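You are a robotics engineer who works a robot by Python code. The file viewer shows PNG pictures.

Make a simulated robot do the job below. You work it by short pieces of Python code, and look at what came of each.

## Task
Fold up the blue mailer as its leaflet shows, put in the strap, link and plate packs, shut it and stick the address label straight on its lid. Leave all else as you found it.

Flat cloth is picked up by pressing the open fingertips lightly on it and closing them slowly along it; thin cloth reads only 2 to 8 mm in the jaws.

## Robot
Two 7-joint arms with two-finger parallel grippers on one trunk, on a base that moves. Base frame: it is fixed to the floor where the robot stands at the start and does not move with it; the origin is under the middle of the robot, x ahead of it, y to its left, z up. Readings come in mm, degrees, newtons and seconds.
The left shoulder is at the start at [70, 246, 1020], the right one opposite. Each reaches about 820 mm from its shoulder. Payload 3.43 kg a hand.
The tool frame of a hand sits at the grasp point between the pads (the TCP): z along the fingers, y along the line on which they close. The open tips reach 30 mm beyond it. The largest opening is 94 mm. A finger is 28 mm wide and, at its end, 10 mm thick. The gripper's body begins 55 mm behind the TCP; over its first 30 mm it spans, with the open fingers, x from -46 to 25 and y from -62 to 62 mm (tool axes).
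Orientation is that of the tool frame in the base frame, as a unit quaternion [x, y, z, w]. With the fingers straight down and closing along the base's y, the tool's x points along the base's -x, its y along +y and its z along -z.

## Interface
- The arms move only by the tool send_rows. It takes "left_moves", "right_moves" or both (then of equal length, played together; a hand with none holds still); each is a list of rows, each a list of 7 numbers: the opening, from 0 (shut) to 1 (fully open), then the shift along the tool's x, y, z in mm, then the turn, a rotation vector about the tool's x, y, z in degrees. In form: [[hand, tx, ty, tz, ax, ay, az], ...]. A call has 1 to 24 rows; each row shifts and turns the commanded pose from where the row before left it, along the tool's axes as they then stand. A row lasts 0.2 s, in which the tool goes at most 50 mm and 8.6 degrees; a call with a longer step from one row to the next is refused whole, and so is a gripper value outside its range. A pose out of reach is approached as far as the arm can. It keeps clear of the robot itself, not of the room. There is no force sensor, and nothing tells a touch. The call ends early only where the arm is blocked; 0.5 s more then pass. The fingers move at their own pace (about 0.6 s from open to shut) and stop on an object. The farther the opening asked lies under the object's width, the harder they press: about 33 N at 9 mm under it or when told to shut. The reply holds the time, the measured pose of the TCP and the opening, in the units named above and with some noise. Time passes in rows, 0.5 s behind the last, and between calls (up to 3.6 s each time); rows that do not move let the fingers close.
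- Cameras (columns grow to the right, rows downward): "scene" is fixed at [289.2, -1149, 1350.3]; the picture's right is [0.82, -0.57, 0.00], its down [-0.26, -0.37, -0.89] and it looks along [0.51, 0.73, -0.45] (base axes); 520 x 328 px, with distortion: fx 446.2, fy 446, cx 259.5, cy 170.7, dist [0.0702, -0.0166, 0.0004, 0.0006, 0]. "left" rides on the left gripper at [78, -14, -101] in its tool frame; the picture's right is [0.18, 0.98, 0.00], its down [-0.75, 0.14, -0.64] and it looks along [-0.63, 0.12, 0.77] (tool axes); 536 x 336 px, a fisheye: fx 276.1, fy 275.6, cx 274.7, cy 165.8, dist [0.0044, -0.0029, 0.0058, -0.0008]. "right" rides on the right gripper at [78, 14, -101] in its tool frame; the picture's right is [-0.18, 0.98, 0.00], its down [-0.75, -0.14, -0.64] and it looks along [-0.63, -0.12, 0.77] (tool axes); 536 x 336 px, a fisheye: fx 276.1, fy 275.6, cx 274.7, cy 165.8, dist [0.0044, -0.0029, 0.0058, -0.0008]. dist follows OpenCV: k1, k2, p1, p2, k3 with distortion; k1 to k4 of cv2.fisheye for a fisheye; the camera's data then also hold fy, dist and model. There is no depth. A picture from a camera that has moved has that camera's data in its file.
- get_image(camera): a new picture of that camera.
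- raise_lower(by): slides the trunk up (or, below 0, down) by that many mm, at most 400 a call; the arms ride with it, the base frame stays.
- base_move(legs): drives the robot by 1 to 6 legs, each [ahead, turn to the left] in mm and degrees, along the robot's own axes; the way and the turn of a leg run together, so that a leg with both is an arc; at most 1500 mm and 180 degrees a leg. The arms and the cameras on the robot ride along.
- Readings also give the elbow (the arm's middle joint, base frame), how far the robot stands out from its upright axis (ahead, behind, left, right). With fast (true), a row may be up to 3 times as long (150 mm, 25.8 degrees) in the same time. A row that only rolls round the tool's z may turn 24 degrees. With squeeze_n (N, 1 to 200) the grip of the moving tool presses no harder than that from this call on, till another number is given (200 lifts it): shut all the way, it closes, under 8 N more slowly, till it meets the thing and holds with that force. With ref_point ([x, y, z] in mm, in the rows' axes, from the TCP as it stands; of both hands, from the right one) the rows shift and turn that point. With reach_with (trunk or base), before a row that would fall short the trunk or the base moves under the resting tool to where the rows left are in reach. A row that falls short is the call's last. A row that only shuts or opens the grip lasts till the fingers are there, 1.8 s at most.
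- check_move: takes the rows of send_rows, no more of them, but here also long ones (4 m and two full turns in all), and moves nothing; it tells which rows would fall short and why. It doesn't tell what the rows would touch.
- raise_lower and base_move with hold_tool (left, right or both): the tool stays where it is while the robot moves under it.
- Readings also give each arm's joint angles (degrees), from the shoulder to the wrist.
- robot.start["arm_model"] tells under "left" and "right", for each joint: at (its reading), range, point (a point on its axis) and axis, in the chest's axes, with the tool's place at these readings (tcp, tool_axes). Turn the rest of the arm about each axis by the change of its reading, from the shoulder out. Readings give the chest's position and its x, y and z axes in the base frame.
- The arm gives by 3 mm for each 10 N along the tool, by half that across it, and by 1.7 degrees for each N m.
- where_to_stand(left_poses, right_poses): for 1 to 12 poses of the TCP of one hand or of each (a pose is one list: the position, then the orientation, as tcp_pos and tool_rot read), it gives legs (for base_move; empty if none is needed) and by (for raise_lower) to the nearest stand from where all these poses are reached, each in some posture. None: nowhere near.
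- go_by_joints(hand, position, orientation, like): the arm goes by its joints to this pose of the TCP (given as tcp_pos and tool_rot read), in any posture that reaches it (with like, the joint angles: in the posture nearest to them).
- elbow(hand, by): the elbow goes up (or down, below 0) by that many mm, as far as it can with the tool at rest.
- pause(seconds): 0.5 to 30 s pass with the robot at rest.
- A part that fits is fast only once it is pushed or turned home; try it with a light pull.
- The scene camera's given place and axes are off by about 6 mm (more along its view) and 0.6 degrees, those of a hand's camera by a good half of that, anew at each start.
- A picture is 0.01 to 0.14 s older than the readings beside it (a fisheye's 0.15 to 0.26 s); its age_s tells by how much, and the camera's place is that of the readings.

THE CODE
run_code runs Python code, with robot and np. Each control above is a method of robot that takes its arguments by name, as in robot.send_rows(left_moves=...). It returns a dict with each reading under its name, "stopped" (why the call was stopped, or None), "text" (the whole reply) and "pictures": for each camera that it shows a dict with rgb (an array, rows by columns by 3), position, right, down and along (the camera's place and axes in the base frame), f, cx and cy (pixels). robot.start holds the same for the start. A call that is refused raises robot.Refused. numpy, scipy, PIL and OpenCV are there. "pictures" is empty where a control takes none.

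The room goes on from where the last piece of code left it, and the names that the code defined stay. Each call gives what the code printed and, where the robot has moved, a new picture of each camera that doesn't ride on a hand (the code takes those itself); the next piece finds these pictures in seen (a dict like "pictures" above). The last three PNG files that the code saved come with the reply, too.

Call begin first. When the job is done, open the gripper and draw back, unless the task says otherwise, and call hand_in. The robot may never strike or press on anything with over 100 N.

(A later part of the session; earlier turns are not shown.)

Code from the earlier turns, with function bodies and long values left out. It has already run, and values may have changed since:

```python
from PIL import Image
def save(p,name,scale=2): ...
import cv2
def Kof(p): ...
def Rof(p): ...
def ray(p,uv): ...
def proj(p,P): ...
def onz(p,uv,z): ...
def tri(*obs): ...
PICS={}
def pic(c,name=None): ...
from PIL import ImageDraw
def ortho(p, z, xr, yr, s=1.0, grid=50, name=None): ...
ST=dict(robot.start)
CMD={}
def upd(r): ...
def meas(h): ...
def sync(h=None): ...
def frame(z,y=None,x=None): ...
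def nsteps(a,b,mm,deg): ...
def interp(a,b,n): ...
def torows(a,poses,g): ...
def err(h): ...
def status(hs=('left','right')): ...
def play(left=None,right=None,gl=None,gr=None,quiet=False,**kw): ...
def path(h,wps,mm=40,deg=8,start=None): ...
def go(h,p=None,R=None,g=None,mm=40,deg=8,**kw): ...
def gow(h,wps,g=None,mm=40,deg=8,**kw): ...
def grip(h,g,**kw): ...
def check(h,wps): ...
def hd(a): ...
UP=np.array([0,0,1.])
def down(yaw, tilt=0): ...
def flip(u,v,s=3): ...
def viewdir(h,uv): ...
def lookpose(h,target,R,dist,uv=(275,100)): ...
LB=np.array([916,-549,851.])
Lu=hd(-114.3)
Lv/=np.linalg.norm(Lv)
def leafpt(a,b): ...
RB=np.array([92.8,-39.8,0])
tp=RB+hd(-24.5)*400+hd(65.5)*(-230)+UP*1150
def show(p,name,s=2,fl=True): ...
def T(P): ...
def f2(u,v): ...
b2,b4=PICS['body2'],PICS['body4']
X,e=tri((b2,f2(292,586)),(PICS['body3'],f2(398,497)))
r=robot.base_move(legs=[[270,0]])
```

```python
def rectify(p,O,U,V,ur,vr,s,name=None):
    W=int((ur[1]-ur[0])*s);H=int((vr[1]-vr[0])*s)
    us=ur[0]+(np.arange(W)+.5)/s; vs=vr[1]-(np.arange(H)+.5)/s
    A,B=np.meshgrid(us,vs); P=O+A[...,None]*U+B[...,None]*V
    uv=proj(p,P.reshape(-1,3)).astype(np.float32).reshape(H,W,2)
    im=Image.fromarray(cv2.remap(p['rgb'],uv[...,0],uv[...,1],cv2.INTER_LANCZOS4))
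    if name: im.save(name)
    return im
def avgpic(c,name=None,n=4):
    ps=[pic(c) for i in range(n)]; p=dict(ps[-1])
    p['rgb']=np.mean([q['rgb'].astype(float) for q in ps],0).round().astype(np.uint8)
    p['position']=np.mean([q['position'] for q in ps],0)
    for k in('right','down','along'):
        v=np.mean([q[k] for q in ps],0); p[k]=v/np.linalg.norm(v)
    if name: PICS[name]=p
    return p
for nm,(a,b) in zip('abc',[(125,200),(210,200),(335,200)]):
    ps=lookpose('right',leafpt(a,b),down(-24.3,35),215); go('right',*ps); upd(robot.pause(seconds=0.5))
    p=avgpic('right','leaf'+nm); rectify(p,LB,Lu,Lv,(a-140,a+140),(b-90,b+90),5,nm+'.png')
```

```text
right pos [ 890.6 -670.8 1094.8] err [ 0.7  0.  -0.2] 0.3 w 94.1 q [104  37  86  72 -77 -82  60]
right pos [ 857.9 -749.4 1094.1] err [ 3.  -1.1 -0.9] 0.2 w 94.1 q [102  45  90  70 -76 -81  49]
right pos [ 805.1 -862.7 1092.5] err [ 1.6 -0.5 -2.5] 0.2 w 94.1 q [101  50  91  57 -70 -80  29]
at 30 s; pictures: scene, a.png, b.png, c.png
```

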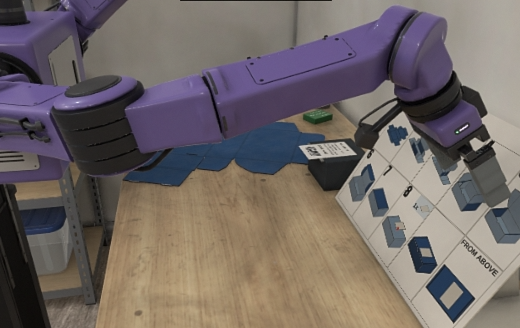

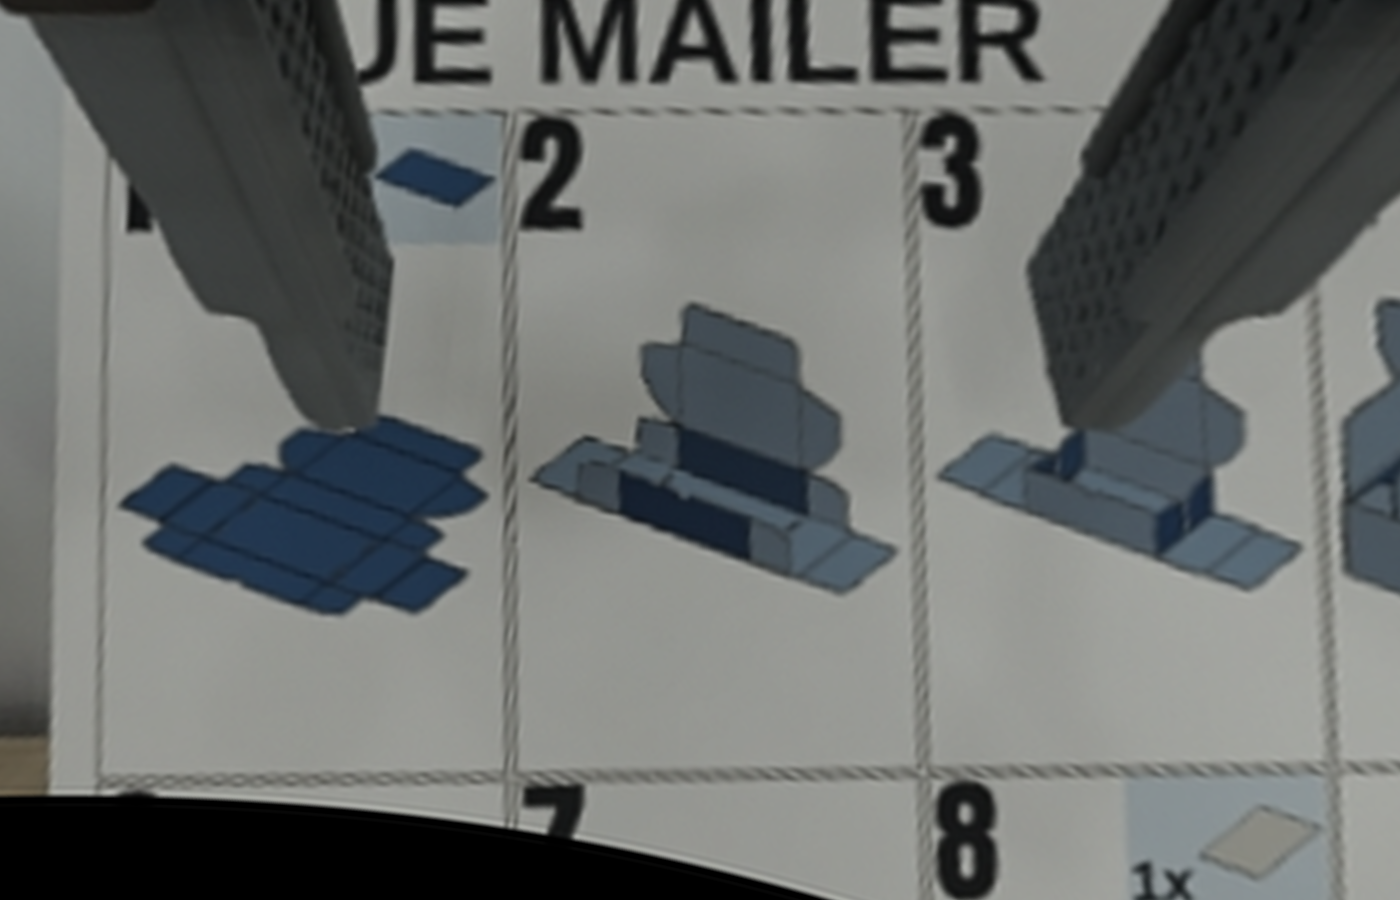

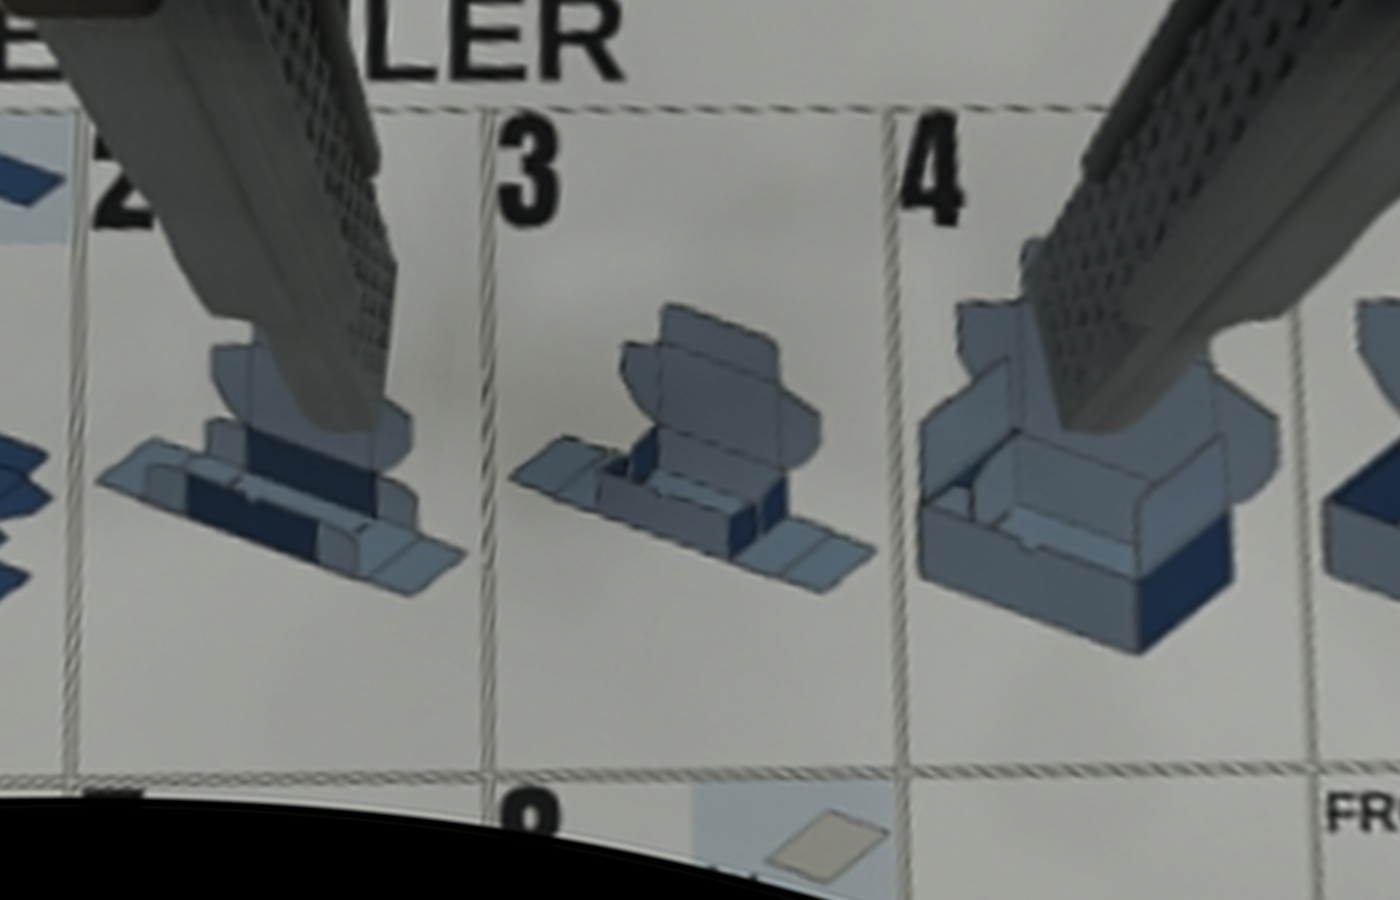

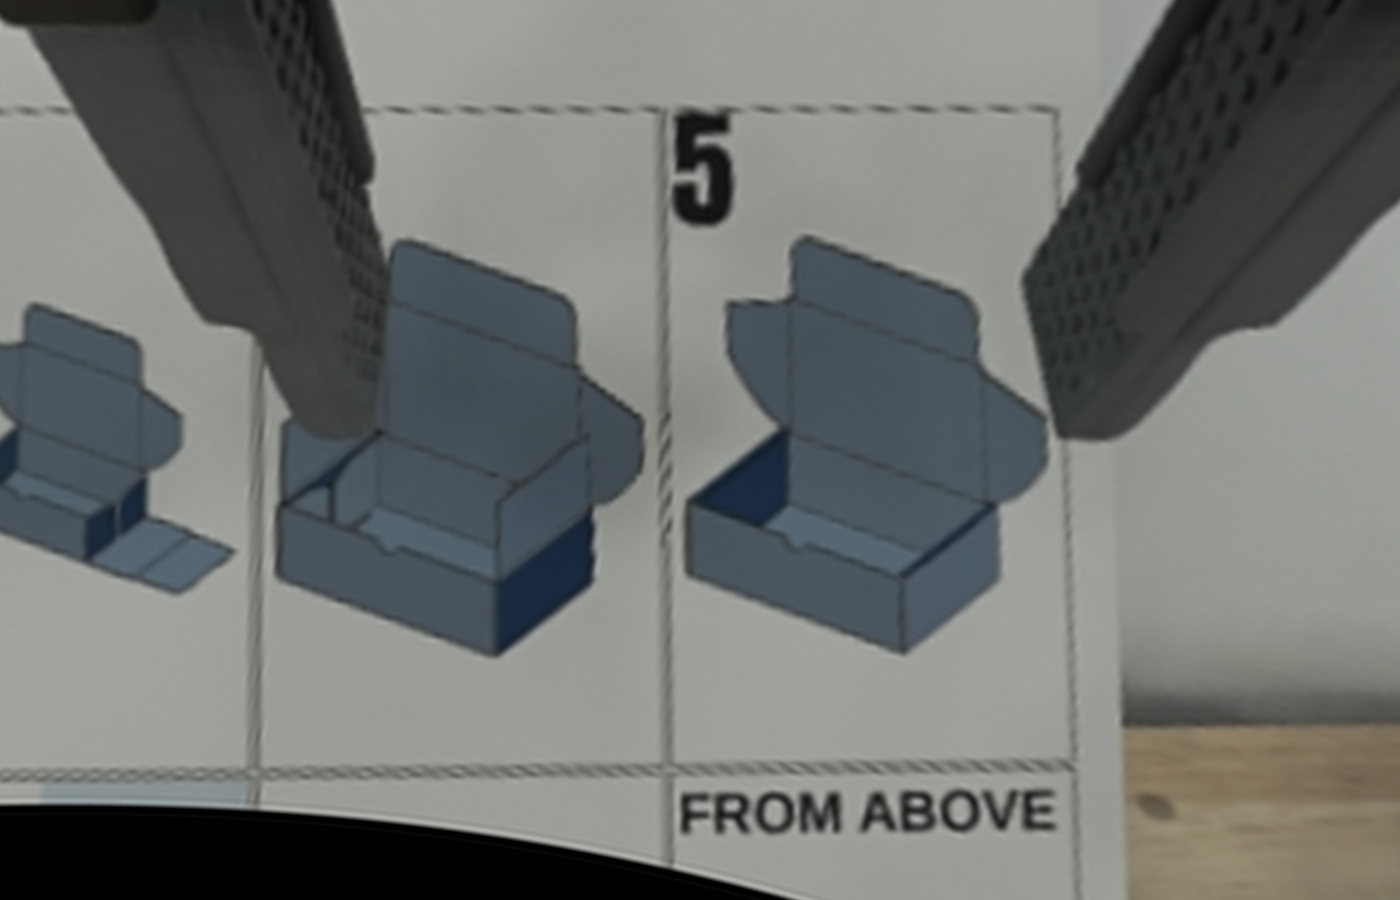

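```python
for nm,(a,b) in zip('cba',[(335,80),(210,80),(85,80)]):
    ps=lookpose('right',leafpt(a,b),down(-24.3,35),215); go('right',*ps); upd(robot.pause(seconds=0.5))
    p=avgpic('right','leaf2'+nm); rectify(p,LB,Lu,Lv,(a-140,a+140),(b-90,b+90),5,nm+'.png')
```

```text
right pos [ 755.9 -841.2  986.1] err [ 2.6 -1.6 -2.3] 0.2 w 94.1 q [ 91  65  90  80 -81 -66  35]
right pos [ 806.2 -729.7  988.3] err [ 1.5 -4.  -0.1] 0.2 w 94.1 q [ 94  58  86  91 -89 -71  57]
right pos [ 858.2 -613.8  988.7] err [ 2.  -2.   0.3] 0.2 w 94.1 q [ 95  43  85  92 -92 -77  76]
at 35 s; pictures: scene, c.png, b.png, a.png
```

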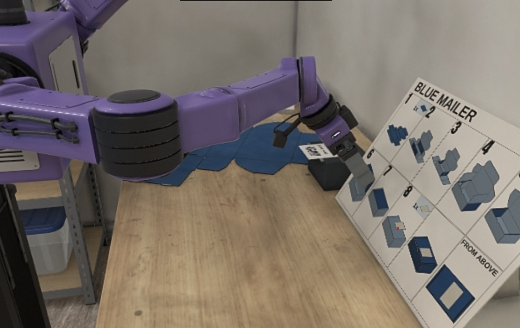

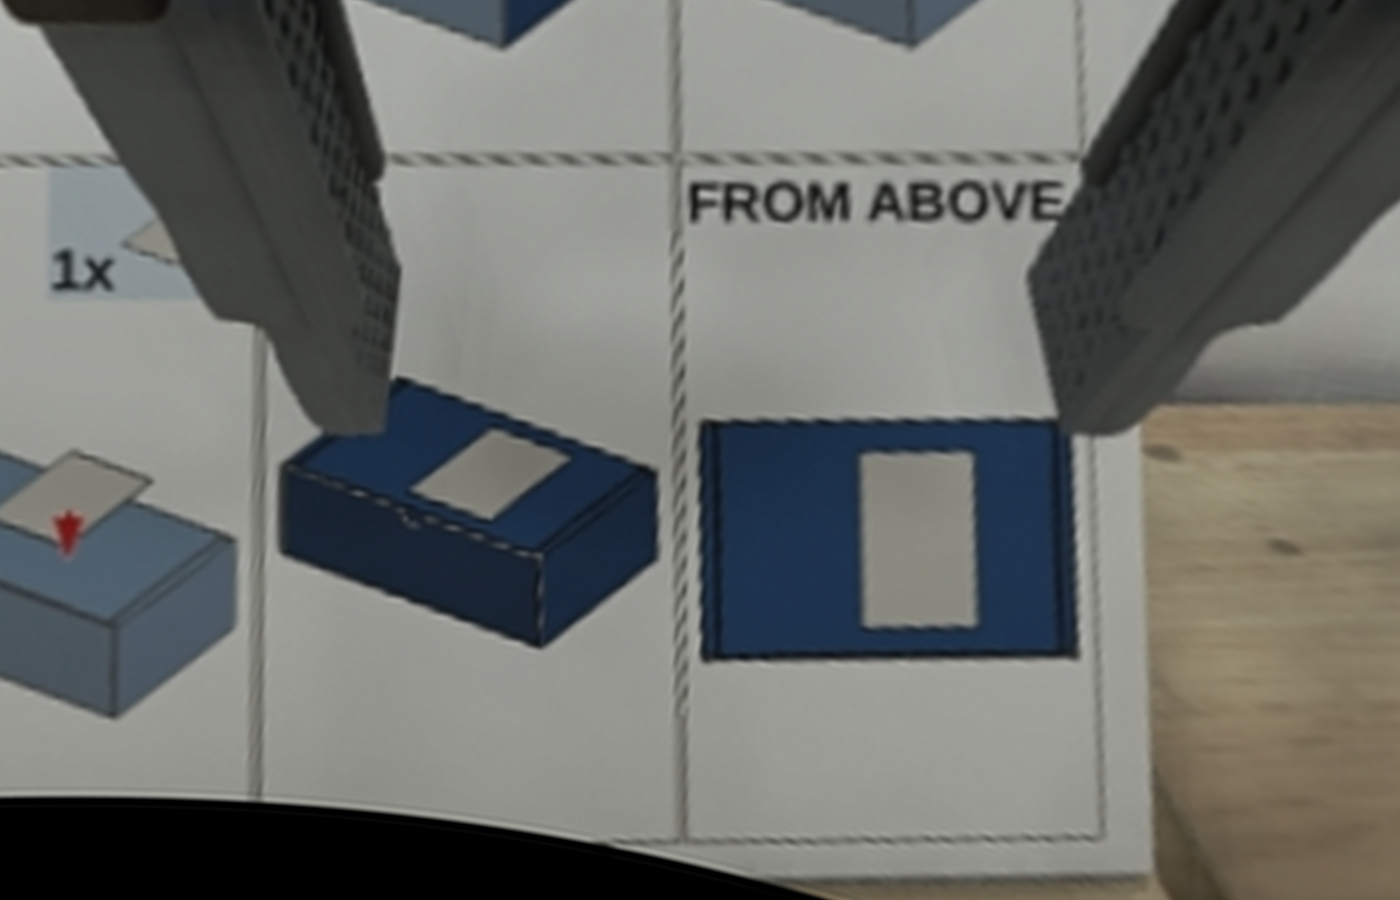

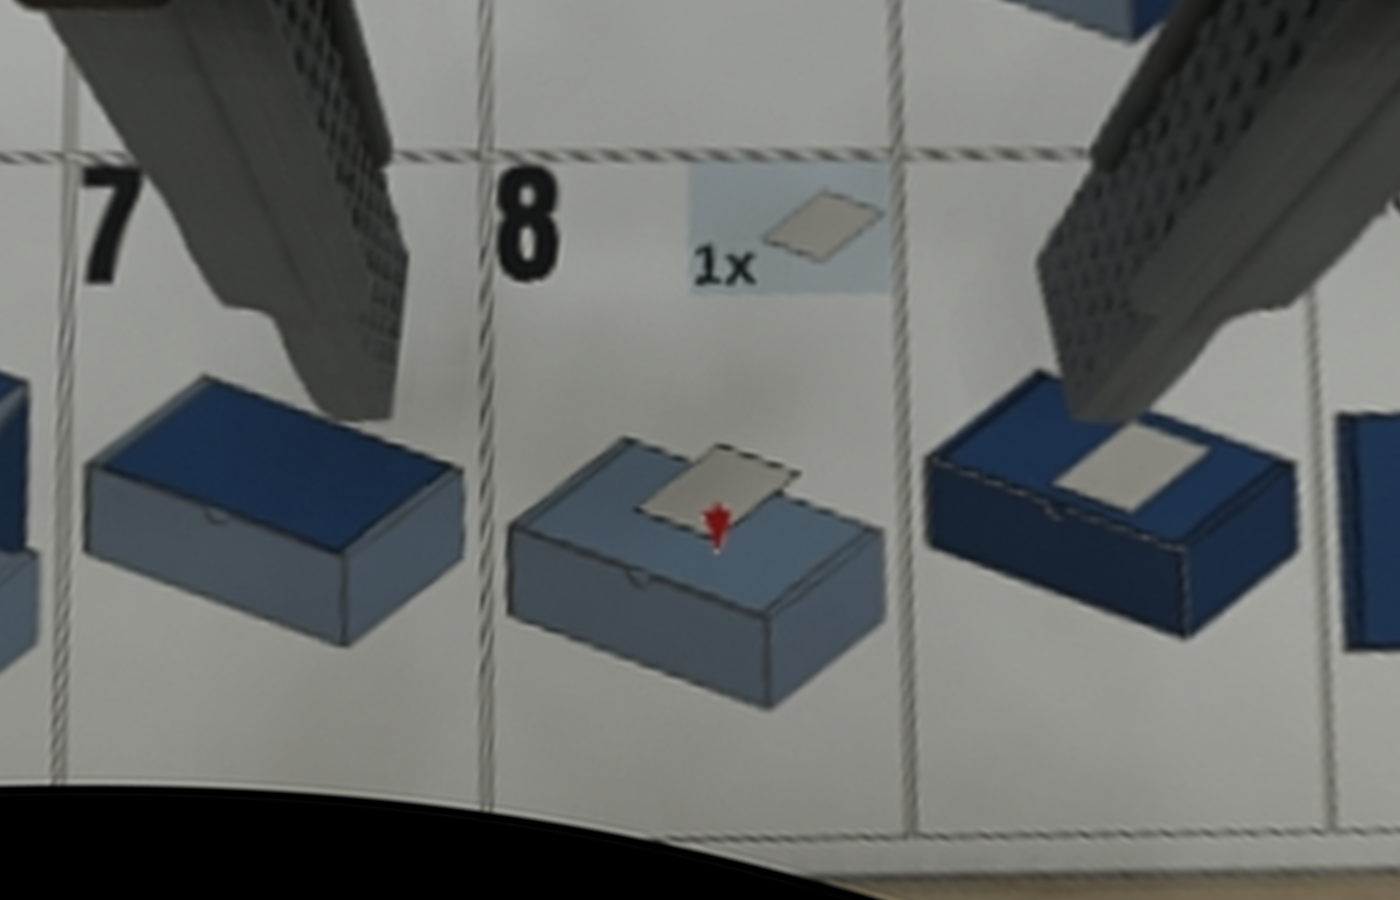

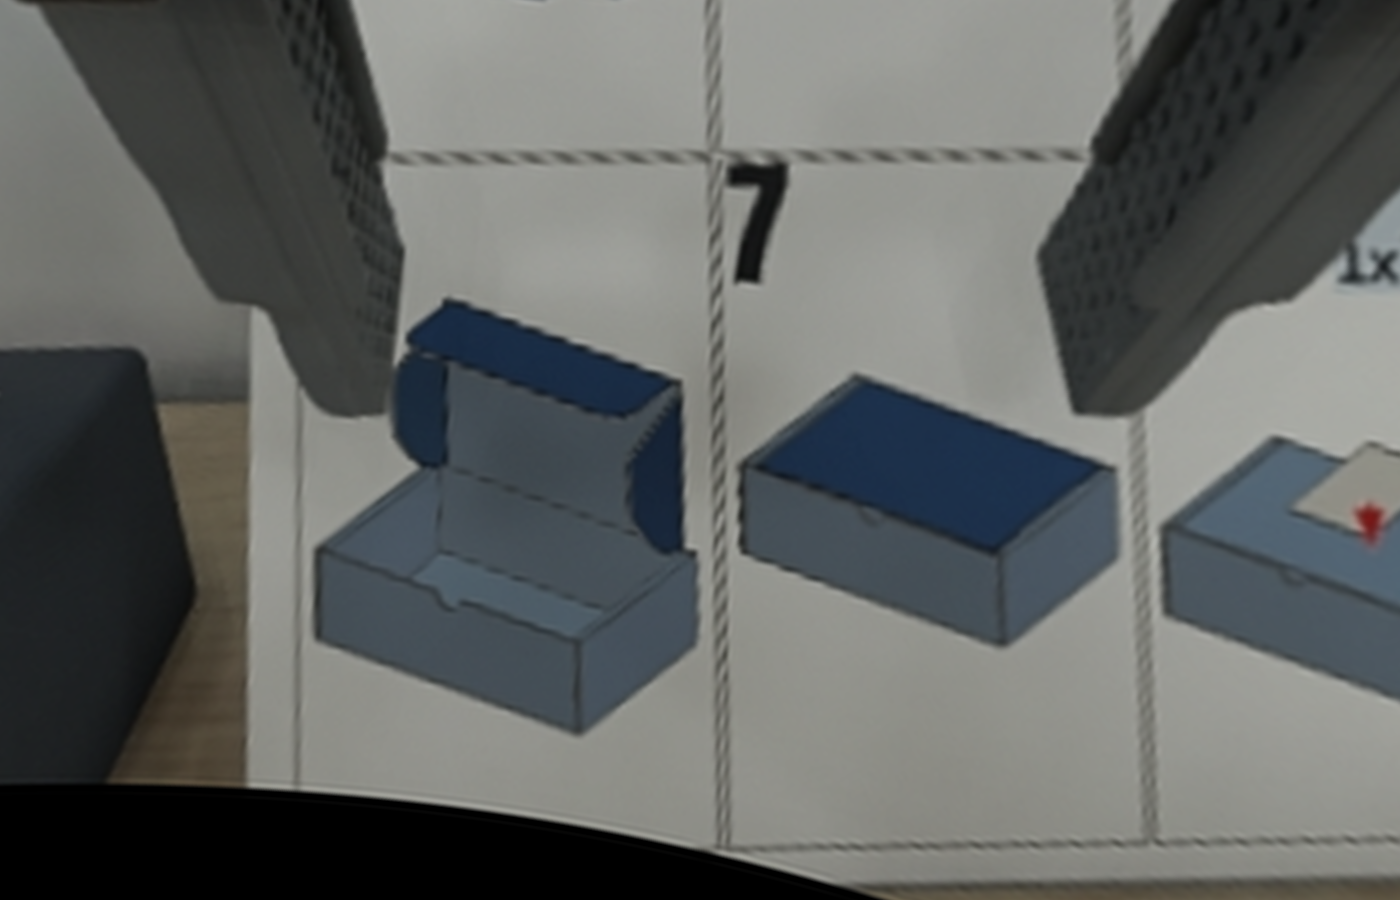

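```python
TH=-24.5
def W(u,v,z): return hd(TH)*u+hd(TH+90)*v+UP*z
def dn(yaw=0,tilt=0): return down(TH+yaw,tilt)
def orthoT(p,z,ur,vr,s=1.0,grid=50,name=None):
    im=rectify(p,UP*z,-hd(TH+90),hd(TH),(-vr[1],-vr[0]),ur,s)
    if grid:
        d=ImageDraw.Draw(im,'RGBA'); Wd,H=im.size
        for x in range(int(np.ceil(ur[0]/grid))*grid,int(ur[1]),grid):
            v=(ur[1]-x)*s; d.line([(0,v),(Wd,v)],fill=(255,255,0,50)); d.text((1,v),str(x),fill=(255,0,0,255))
        for y in range(int(np.ceil(vr[0]/grid))*grid,int(vr[1]),grid):
            u=(vr[1]-y)*s; d.line([(u,0),(u,H)],fill=(255,255,0,50)); d.text((u+1,1),str(y),fill=(255,0,0,255))
    if name: im.save(name)
    return im
gow('right',[(W(930,-220,1080),dn(0,20)),(W(800,-200,1150),dn(0,0))])
print(T(meas('left')[0]))
go('left',W(820,280,1230),dn(0,-15)); upd(robot.pause(seconds=0.5))
p=avgpic('left','m1'); show(p,'a.png',3); orthoT(p,850,(500,1250),(-100,700),1.5,50,'b.png')
```

```text
right pos [ 643.9 -519.1 1148.5] err [-1.1 -5.4 -1.5] 0.5 w 94.1 q [ 128   53   81  111  -16 -127  103]
[ 970.   113.  1272.6]
left pos [ 862.7  -88.5 1228.9] err [ 0.4 -3.2 -1.1] 0.3 w 94.1 q [ 170   18   11   86   28 -126   54]
at 39 s; pictures: scene, a.png, b.png
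```

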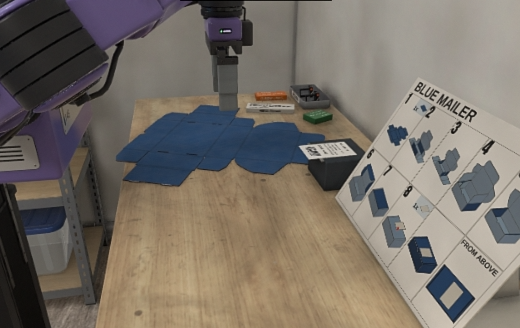

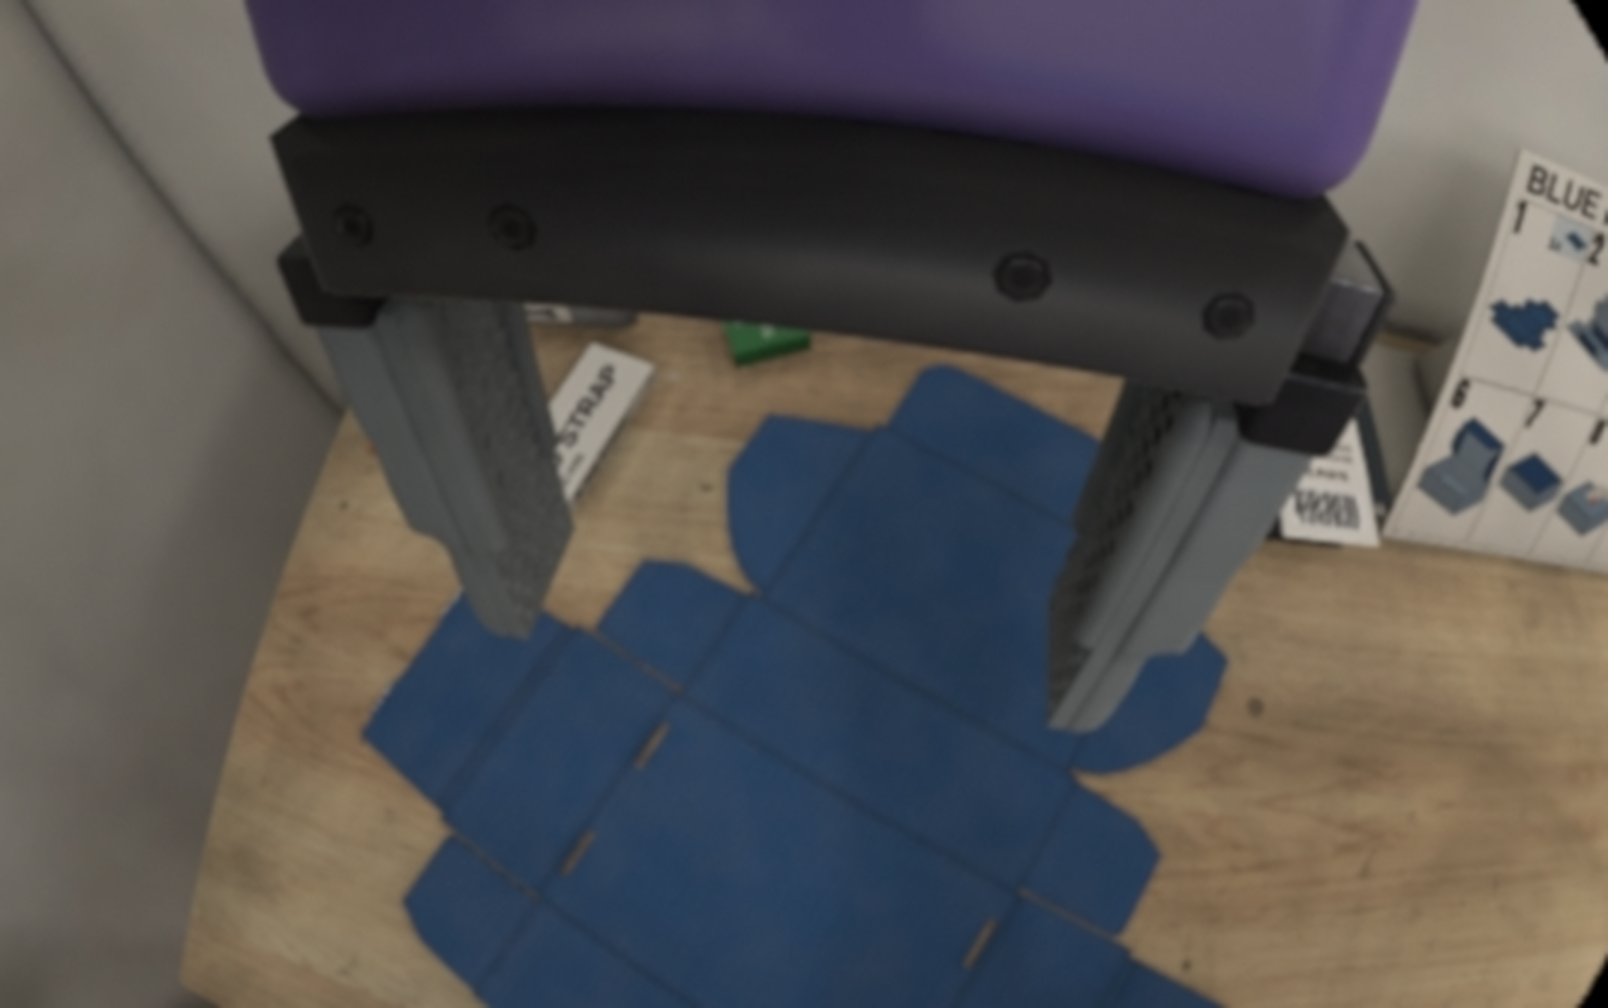

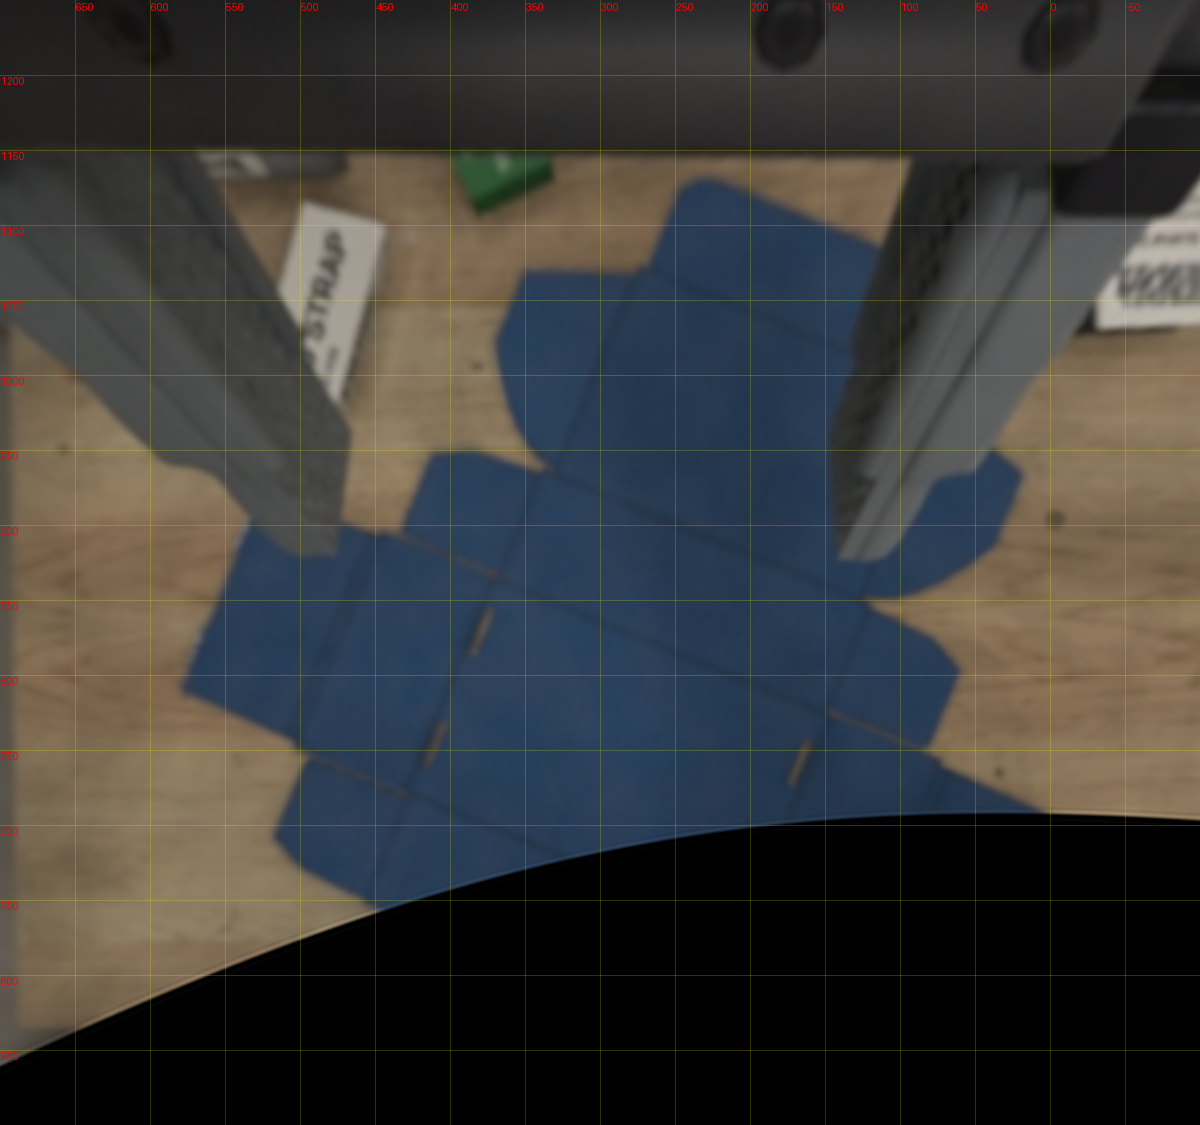

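```python
print(check('left',[(W(1000,470,1080),dn(0,0))])['text'])
go('left',W(1000,470,1080),dn(0,0)); upd(robot.pause(seconds=0.5))
p=avgpic('left','pk1'); show(p,'a.png',3); orthoT(p,875,(900,1300),(250,750),2.5,50,'b.png')
```

```text
every row is in reach
left pos [1106.3    9.4 1078.7] err [ 1.4 -3.6 -1.3] 0.5 w 94.1 q [ 126   30   15   41    3 -104   20]
at 42 s; pictures: scene, a.png, b.png
```

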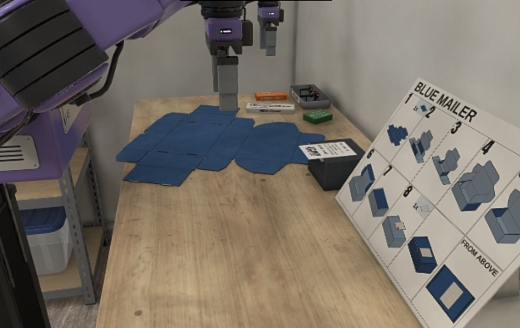

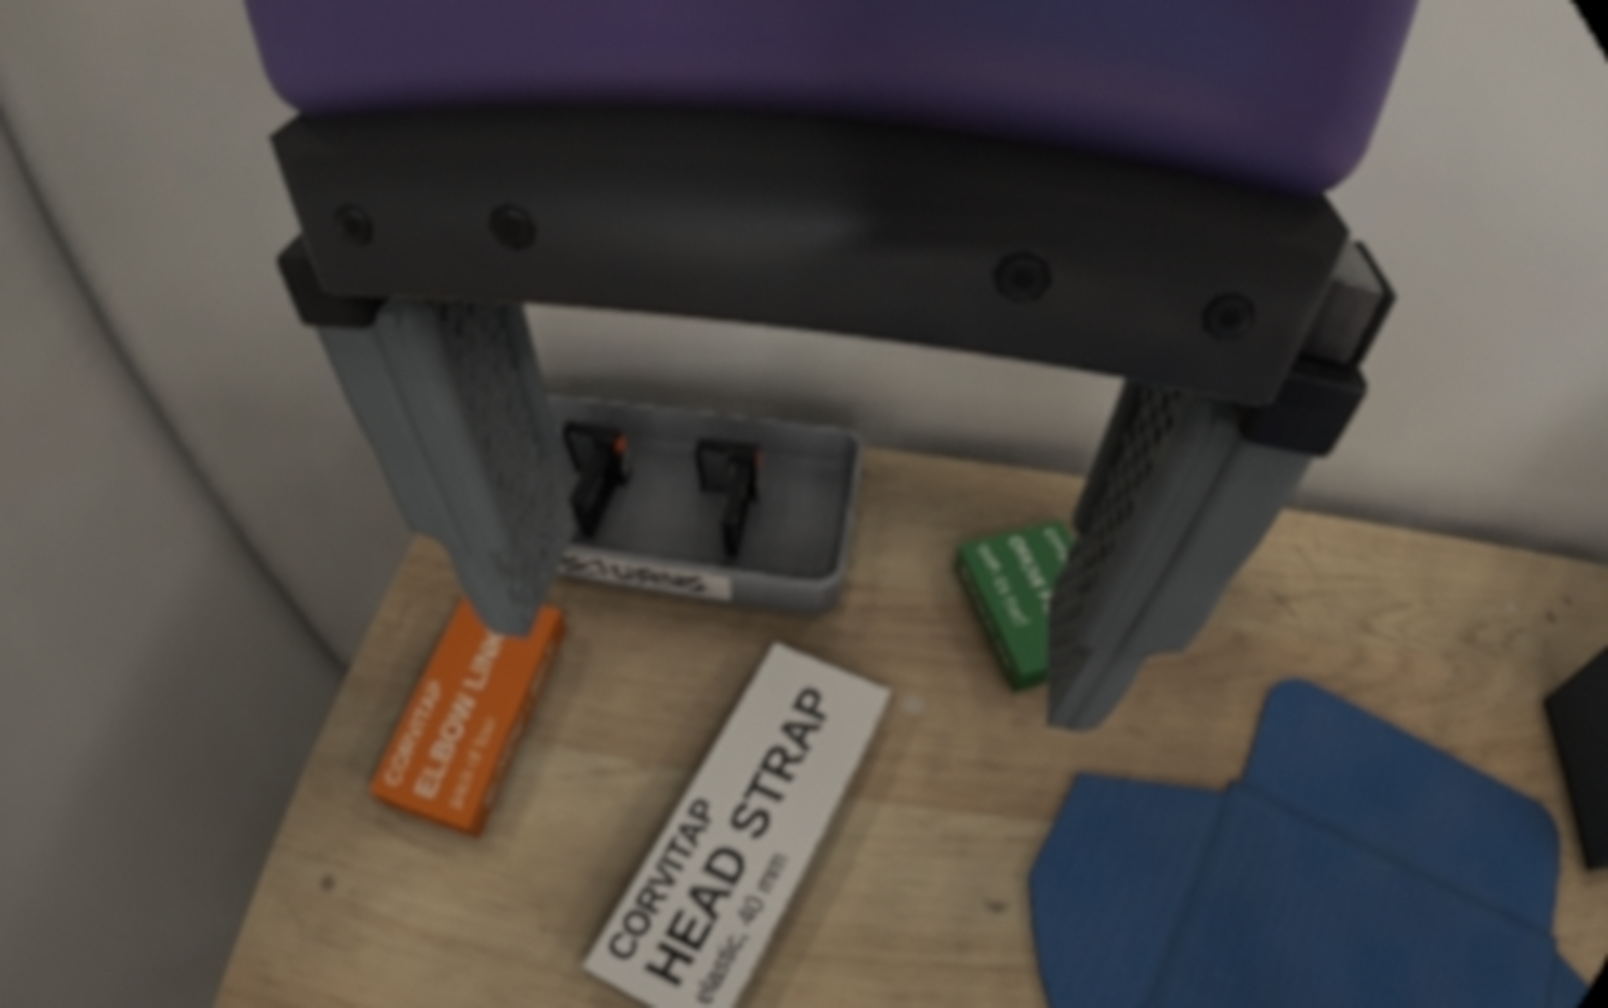

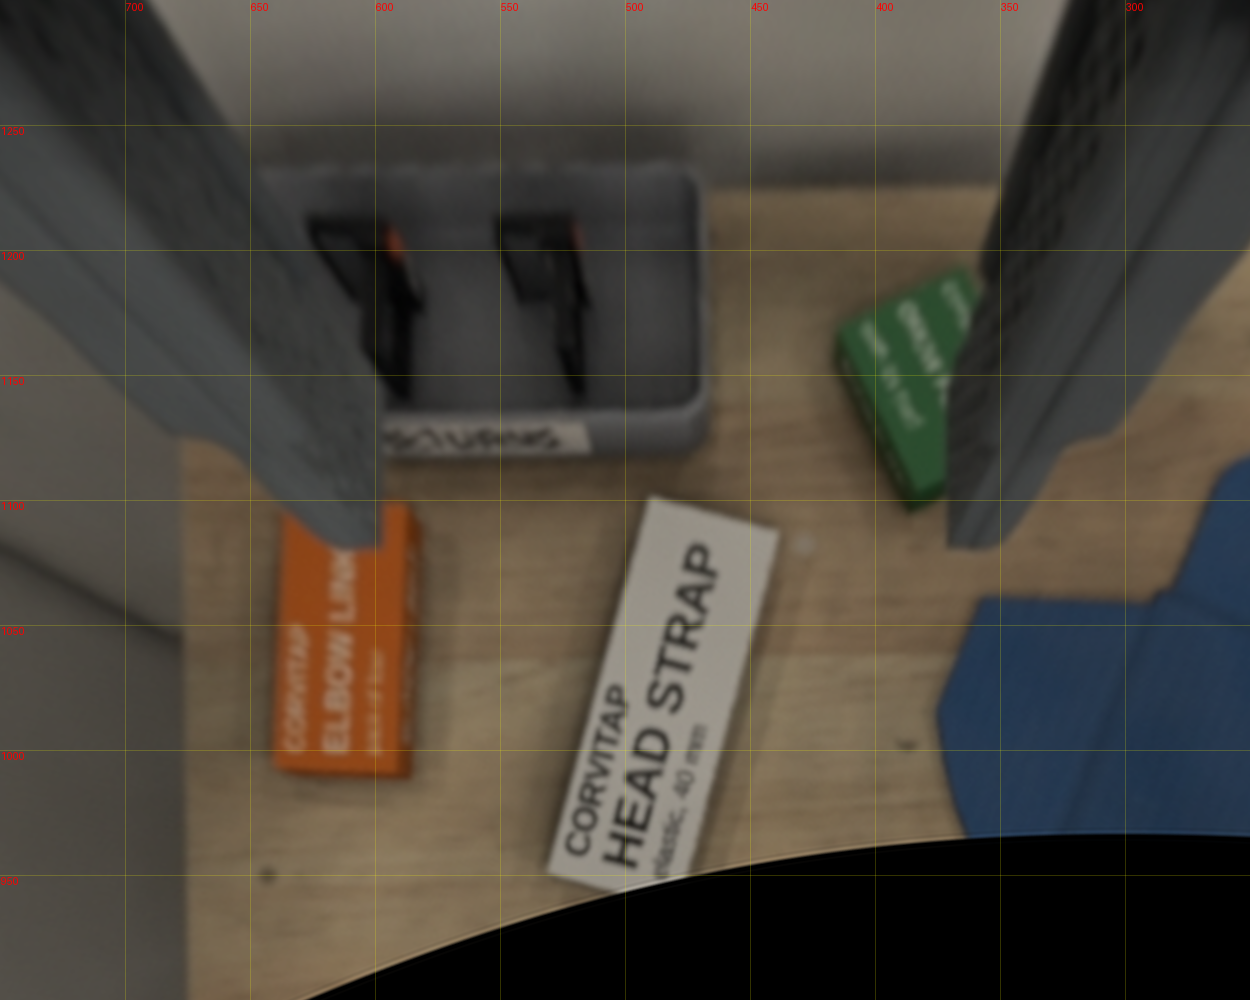

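```python
go('left',W(780,480,1150),dn(0,0))
for i in range(6):
    upd(robot.pause(seconds=0.5)); print(ST['clock'],ST['left_tcp_pos'],ST['left_tool_rot'],ST['right_tcp_pos'],ST['right_tool_rot'],ST['robot x, y, heading'],ST['chest position'])
print(CMD['left'][0],CMD['left'][1].as_quat().round(4).tolist(),CMD['right'][0],CMD['right'][1].as_quat().round(4).tolist())
r=robot.get_image(camera='left'); print(r.keys()); print(r['text'])
```

```text
left pos [ 909.9  113.5 1149.5] err [ 1.1  0.2 -0.5] 0.3 w 94.1 q [170   2 -40 100  30 -84 -16]
44.7 [909.9, 113.3, 1149.3] [0.21, 0.978, -0.001, 0.0] [644.0, -519.3, 1148.6] [0.209, 0.978, 0.0, 0.0] [346.9, -162.4, -25.1] [348.7, -163.2, 1140.4]
45.2 [910.0, 113.2, 1149.1] [0.211, 0.977, -0.001, -0.001] [644.0, -519.4, 1148.6] [0.21, 0.978, 0.001, 0.0] [346.9, -162.4, -25.1] [348.8, -163.3, 1140.4]
45.7 [910.0, 113.1, 1149.1] [0.211, 0.977, -0.001, -0.001] [644.1, -519.4, 1148.6] [0.21, 0.978, 0.0, 0.0] [346.9, -162.4, -25.1] [348.8, -163.3, 1140.4]
46.2 [910.1, 113.2, 1149.1] [0.211, 0.977, -0.001, -0.001] [644.1, -519.4, 1148.5] [0.209, 0.978, 0.0, 0.0] [346.9, -162.4, -25.1] [348.8, -163.3, 1140.4]
46.7 [910.1, 113.1, 1149.1] [0.21, 0.978, -0.001, -0.001] [644.1, -519.4, 1148.5] [0.209, 0.978, 0.0, 0.0] [346.9, -162.4, -25.1] [348.9, -163.3, 1140.4]
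47.2 [910.1, 113.2, 1149.1] [0.211, 0.977, -0.001, -0.001] [644.1, -519.4, 1148.5] [0.209, 0.978, 0.0, 0.0] [346.9, -162.4, -25.1] [348.9, -163.3, 1140.4]
[ 908.8  113.3 1150. ] [0.2122, 0.9772, 0.0, 0.0] [ 645.  -513.7 1150. ] [0.2122, 0.9772, 0.0, -0.0]
dict_keys(['stopped', 'text', 'taken', 'pictures'])
taken
at 47 s; pictures: scene
```

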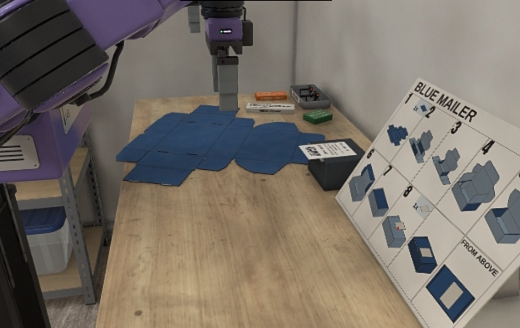

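```python
def raw(h,rows):
    r=robot.send_rows(**{h+'_moves':rows}); upd(r); print(T(meas(h)[0]),ST[h+'_tool_rot'],ST['chest position'],r['stopped'])
print(T(meas('right')[0]))
for i in range(3): raw('right',[[1,0,0,0,0,0,0]])
raw('right',[[1,0,5,0,0,0,0]])
raw('right',[[1,0,-5,0,0,0,0]])
raw('right',[[1,0,1,0,0,0,0]])
raw('right',[[1,0,1,0,0,0,0]])
raw('right',[[1,0,-2,0,0,0,0]])
raw('right',[[1,0,40,0,0,0,0]]*3)
upd(robot.pause(seconds=0.5));print(T(meas('right')[0]))
raw('right',[[1,0,-40,0,0,0,0]]*3)
upd(robot.pause(seconds=0.5));print(T(meas('right')[0]))
```

```text
[ 801.5 -205.5 1148.5]
[ 801.5 -205.5 1148.5] [0.21, 0.978, 0.0, 0.0] [348.9, -163.3, 1140.4] None
[ 801.5 -205.5 1148.5] [0.21, 0.978, 0.0, 0.0] [348.9, -163.3, 1140.4] None
[ 801.5 -205.5 1148.5] [0.21, 0.978, 0.0, 0.0] [348.9, -163.3, 1140.4] None
[ 801.3 -197.6 1150.5] [0.21, 0.978, 0.0, 0.0] [349.0, -163.1, 1140.4] None
[ 800.  -203.1 1150.4] [0.209, 0.978, 0.001, 0.0] [348.8, -163.4, 1140.4] None
[ 800.8 -201.3 1152. ] [0.21, 0.978, 0.0, 0.0] [348.8, -163.3, 1140.4] None
[ 800.4 -198.9 1150.1] [0.21, 0.978, 0.0, 0.0] [348.9, -163.2, 1140.4] None
[ 799.3 -201.8 1150.3] [0.209, 0.978, 0.001, 0.0] [348.8, -163.3, 1140.4] None
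[ 799.7  -80.6 1150.6] [0.21, 0.978, -0.002, 0.0] [348.1, -163.5, 1139.3] None
[ 799.8  -80.8 1150.5]
[ 803.1 -204.2 1147.3] [0.208, 0.978, 0.002, 0.001] [348.7, -163.8, 1139.6] None
[ 803.2 -204.3 1147.3]
at 54 s; pictures: scene
```

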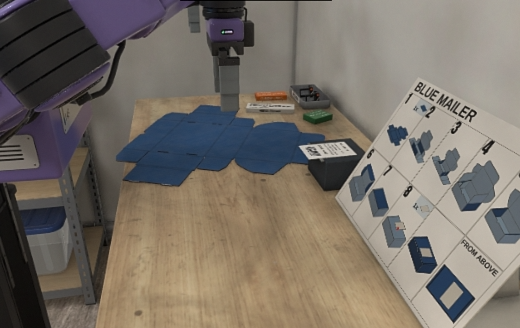

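```python
def snap(h,name,n=3):
    upd(robot.pause(seconds=0.5)); p=avgpic(h,name,n); p['hand']=h; p['tcp']=meas(h); return p
go('left',W(720,560,1200),dn(0,0),quiet=True)
views=[('r1',W(680,130,1020),dn(-22,-15)),('r2',W(760,100,1020),dn(0,-10)),('r3',W(900,120,1020),dn(0,-10)),('r4',W(880,200,1020),dn(60,-10)),('r5',W(760,280,1020),dn(70,-10)),('r6',W(660,230,1050),dn(30,-15)),('r7',W(720,150,1100),dn(68,-5))]
for nm,p_,R_ in views: print(nm,check('right',[(p_,R_)])['text'][:200])
```

```text
r1 every row is in reach
r2 every row is in reach
r3 every row is in reach
r4 right hand would fall short: row 1 (row 1: the arm would meet the robot's body; short by 62.0 mm and 9.0 degrees; no clear posture reaches the last pose from here; it does with the tool turned by [17.
r5 right hand would fall short: row 1 (row 1: joint 2 at its end (1 is at the shoulder); short by 100.0 mm and 14.0 degrees; no clear posture reaches the last pose from here; it does with the tool turned
r6 right hand would fall short: row 1 (row 1: the arm would meet the robot's body; short by 42.0 mm and 3.0 degrees; no clear posture reaches the last pose from here; it does with the tool turned by [14.
r7 every row is in reach
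at 55 s; pictures: scene
```

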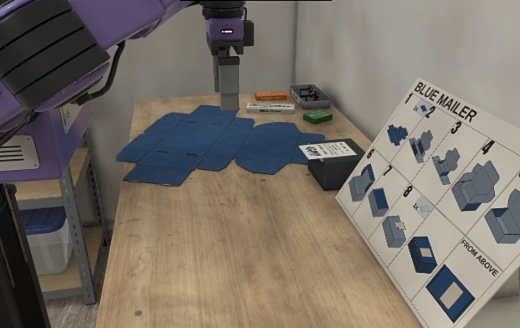

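```python
views=[('r3',W(900,100,1020),dn(0,-10)),('r2',W(760,80,1020),dn(0,-10)),('r1',W(680,110,1020),dn(-10,-12)),('r7',W(720,130,1060),dn(68,0)),('r8',W(880,80,1060),dn(68,0))]
for nm,p_,R_ in views:
    t=check('right',[(p_,R_)])['text']
    if t.startswith('every'):
        go('right',p_,R_); snap('right',nm)
    else: print(nm,t)
def mont(ims,name,cols=2):
    w=max(i.width for i in ims);h=max(i.height for i in ims); rows=(len(ims)+cols-1)//cols
    M=Image.new('RGB',(w*cols,h*rows))
    for k,i in enumerate(ims): M.paste(i,((k%cols)*w,(k//cols)*h))
    M.save(name)
def im_of(p,s=1.5):
    a=p['rgb'][::-1,::-1] if p['model']=='fisheye' else p['rgb']
    return Image.fromarray(a).resize((int(a.shape[1]*s),int(a.shape[0]*s)),Image.LANCZOS)
mont([im_of(PICS[v[0]]) for v in views if v[0] in PICS],'a.png')
```

```text
right pos [ 860.5 -282.  1021.6] err [0.1 0.2 1.6] 0.3 w 94.1 q [ 104  -13   79   45  -22 -117   95]
right pos [ 724.  -243.9 1020. ] err [-0.7 -1.5  0. ] 0.5 w 94.1 q [ 111    5   81   92  -28 -101  113]
right pos [ 664.2 -183.7 1019.9] err [-0.2 -1.8 -0.1] 0.2 w 94.1 q [115   1  82 100 -28 -91 128]
right pos [ 709.5 -180.9 1060. ] err [ 0.4 -0.6  0. ] 0.5 w 94.1 q [ 104   -4   97   92  -36 -117   68]
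right pos [ 835.9 -291.2 1057.6] err [ 2.   0.9 -2.4] 0.4 w 94.1 q [  97   -2  100   66  -41 -128   46]
at 67 s; pictures: scene, a.png
```

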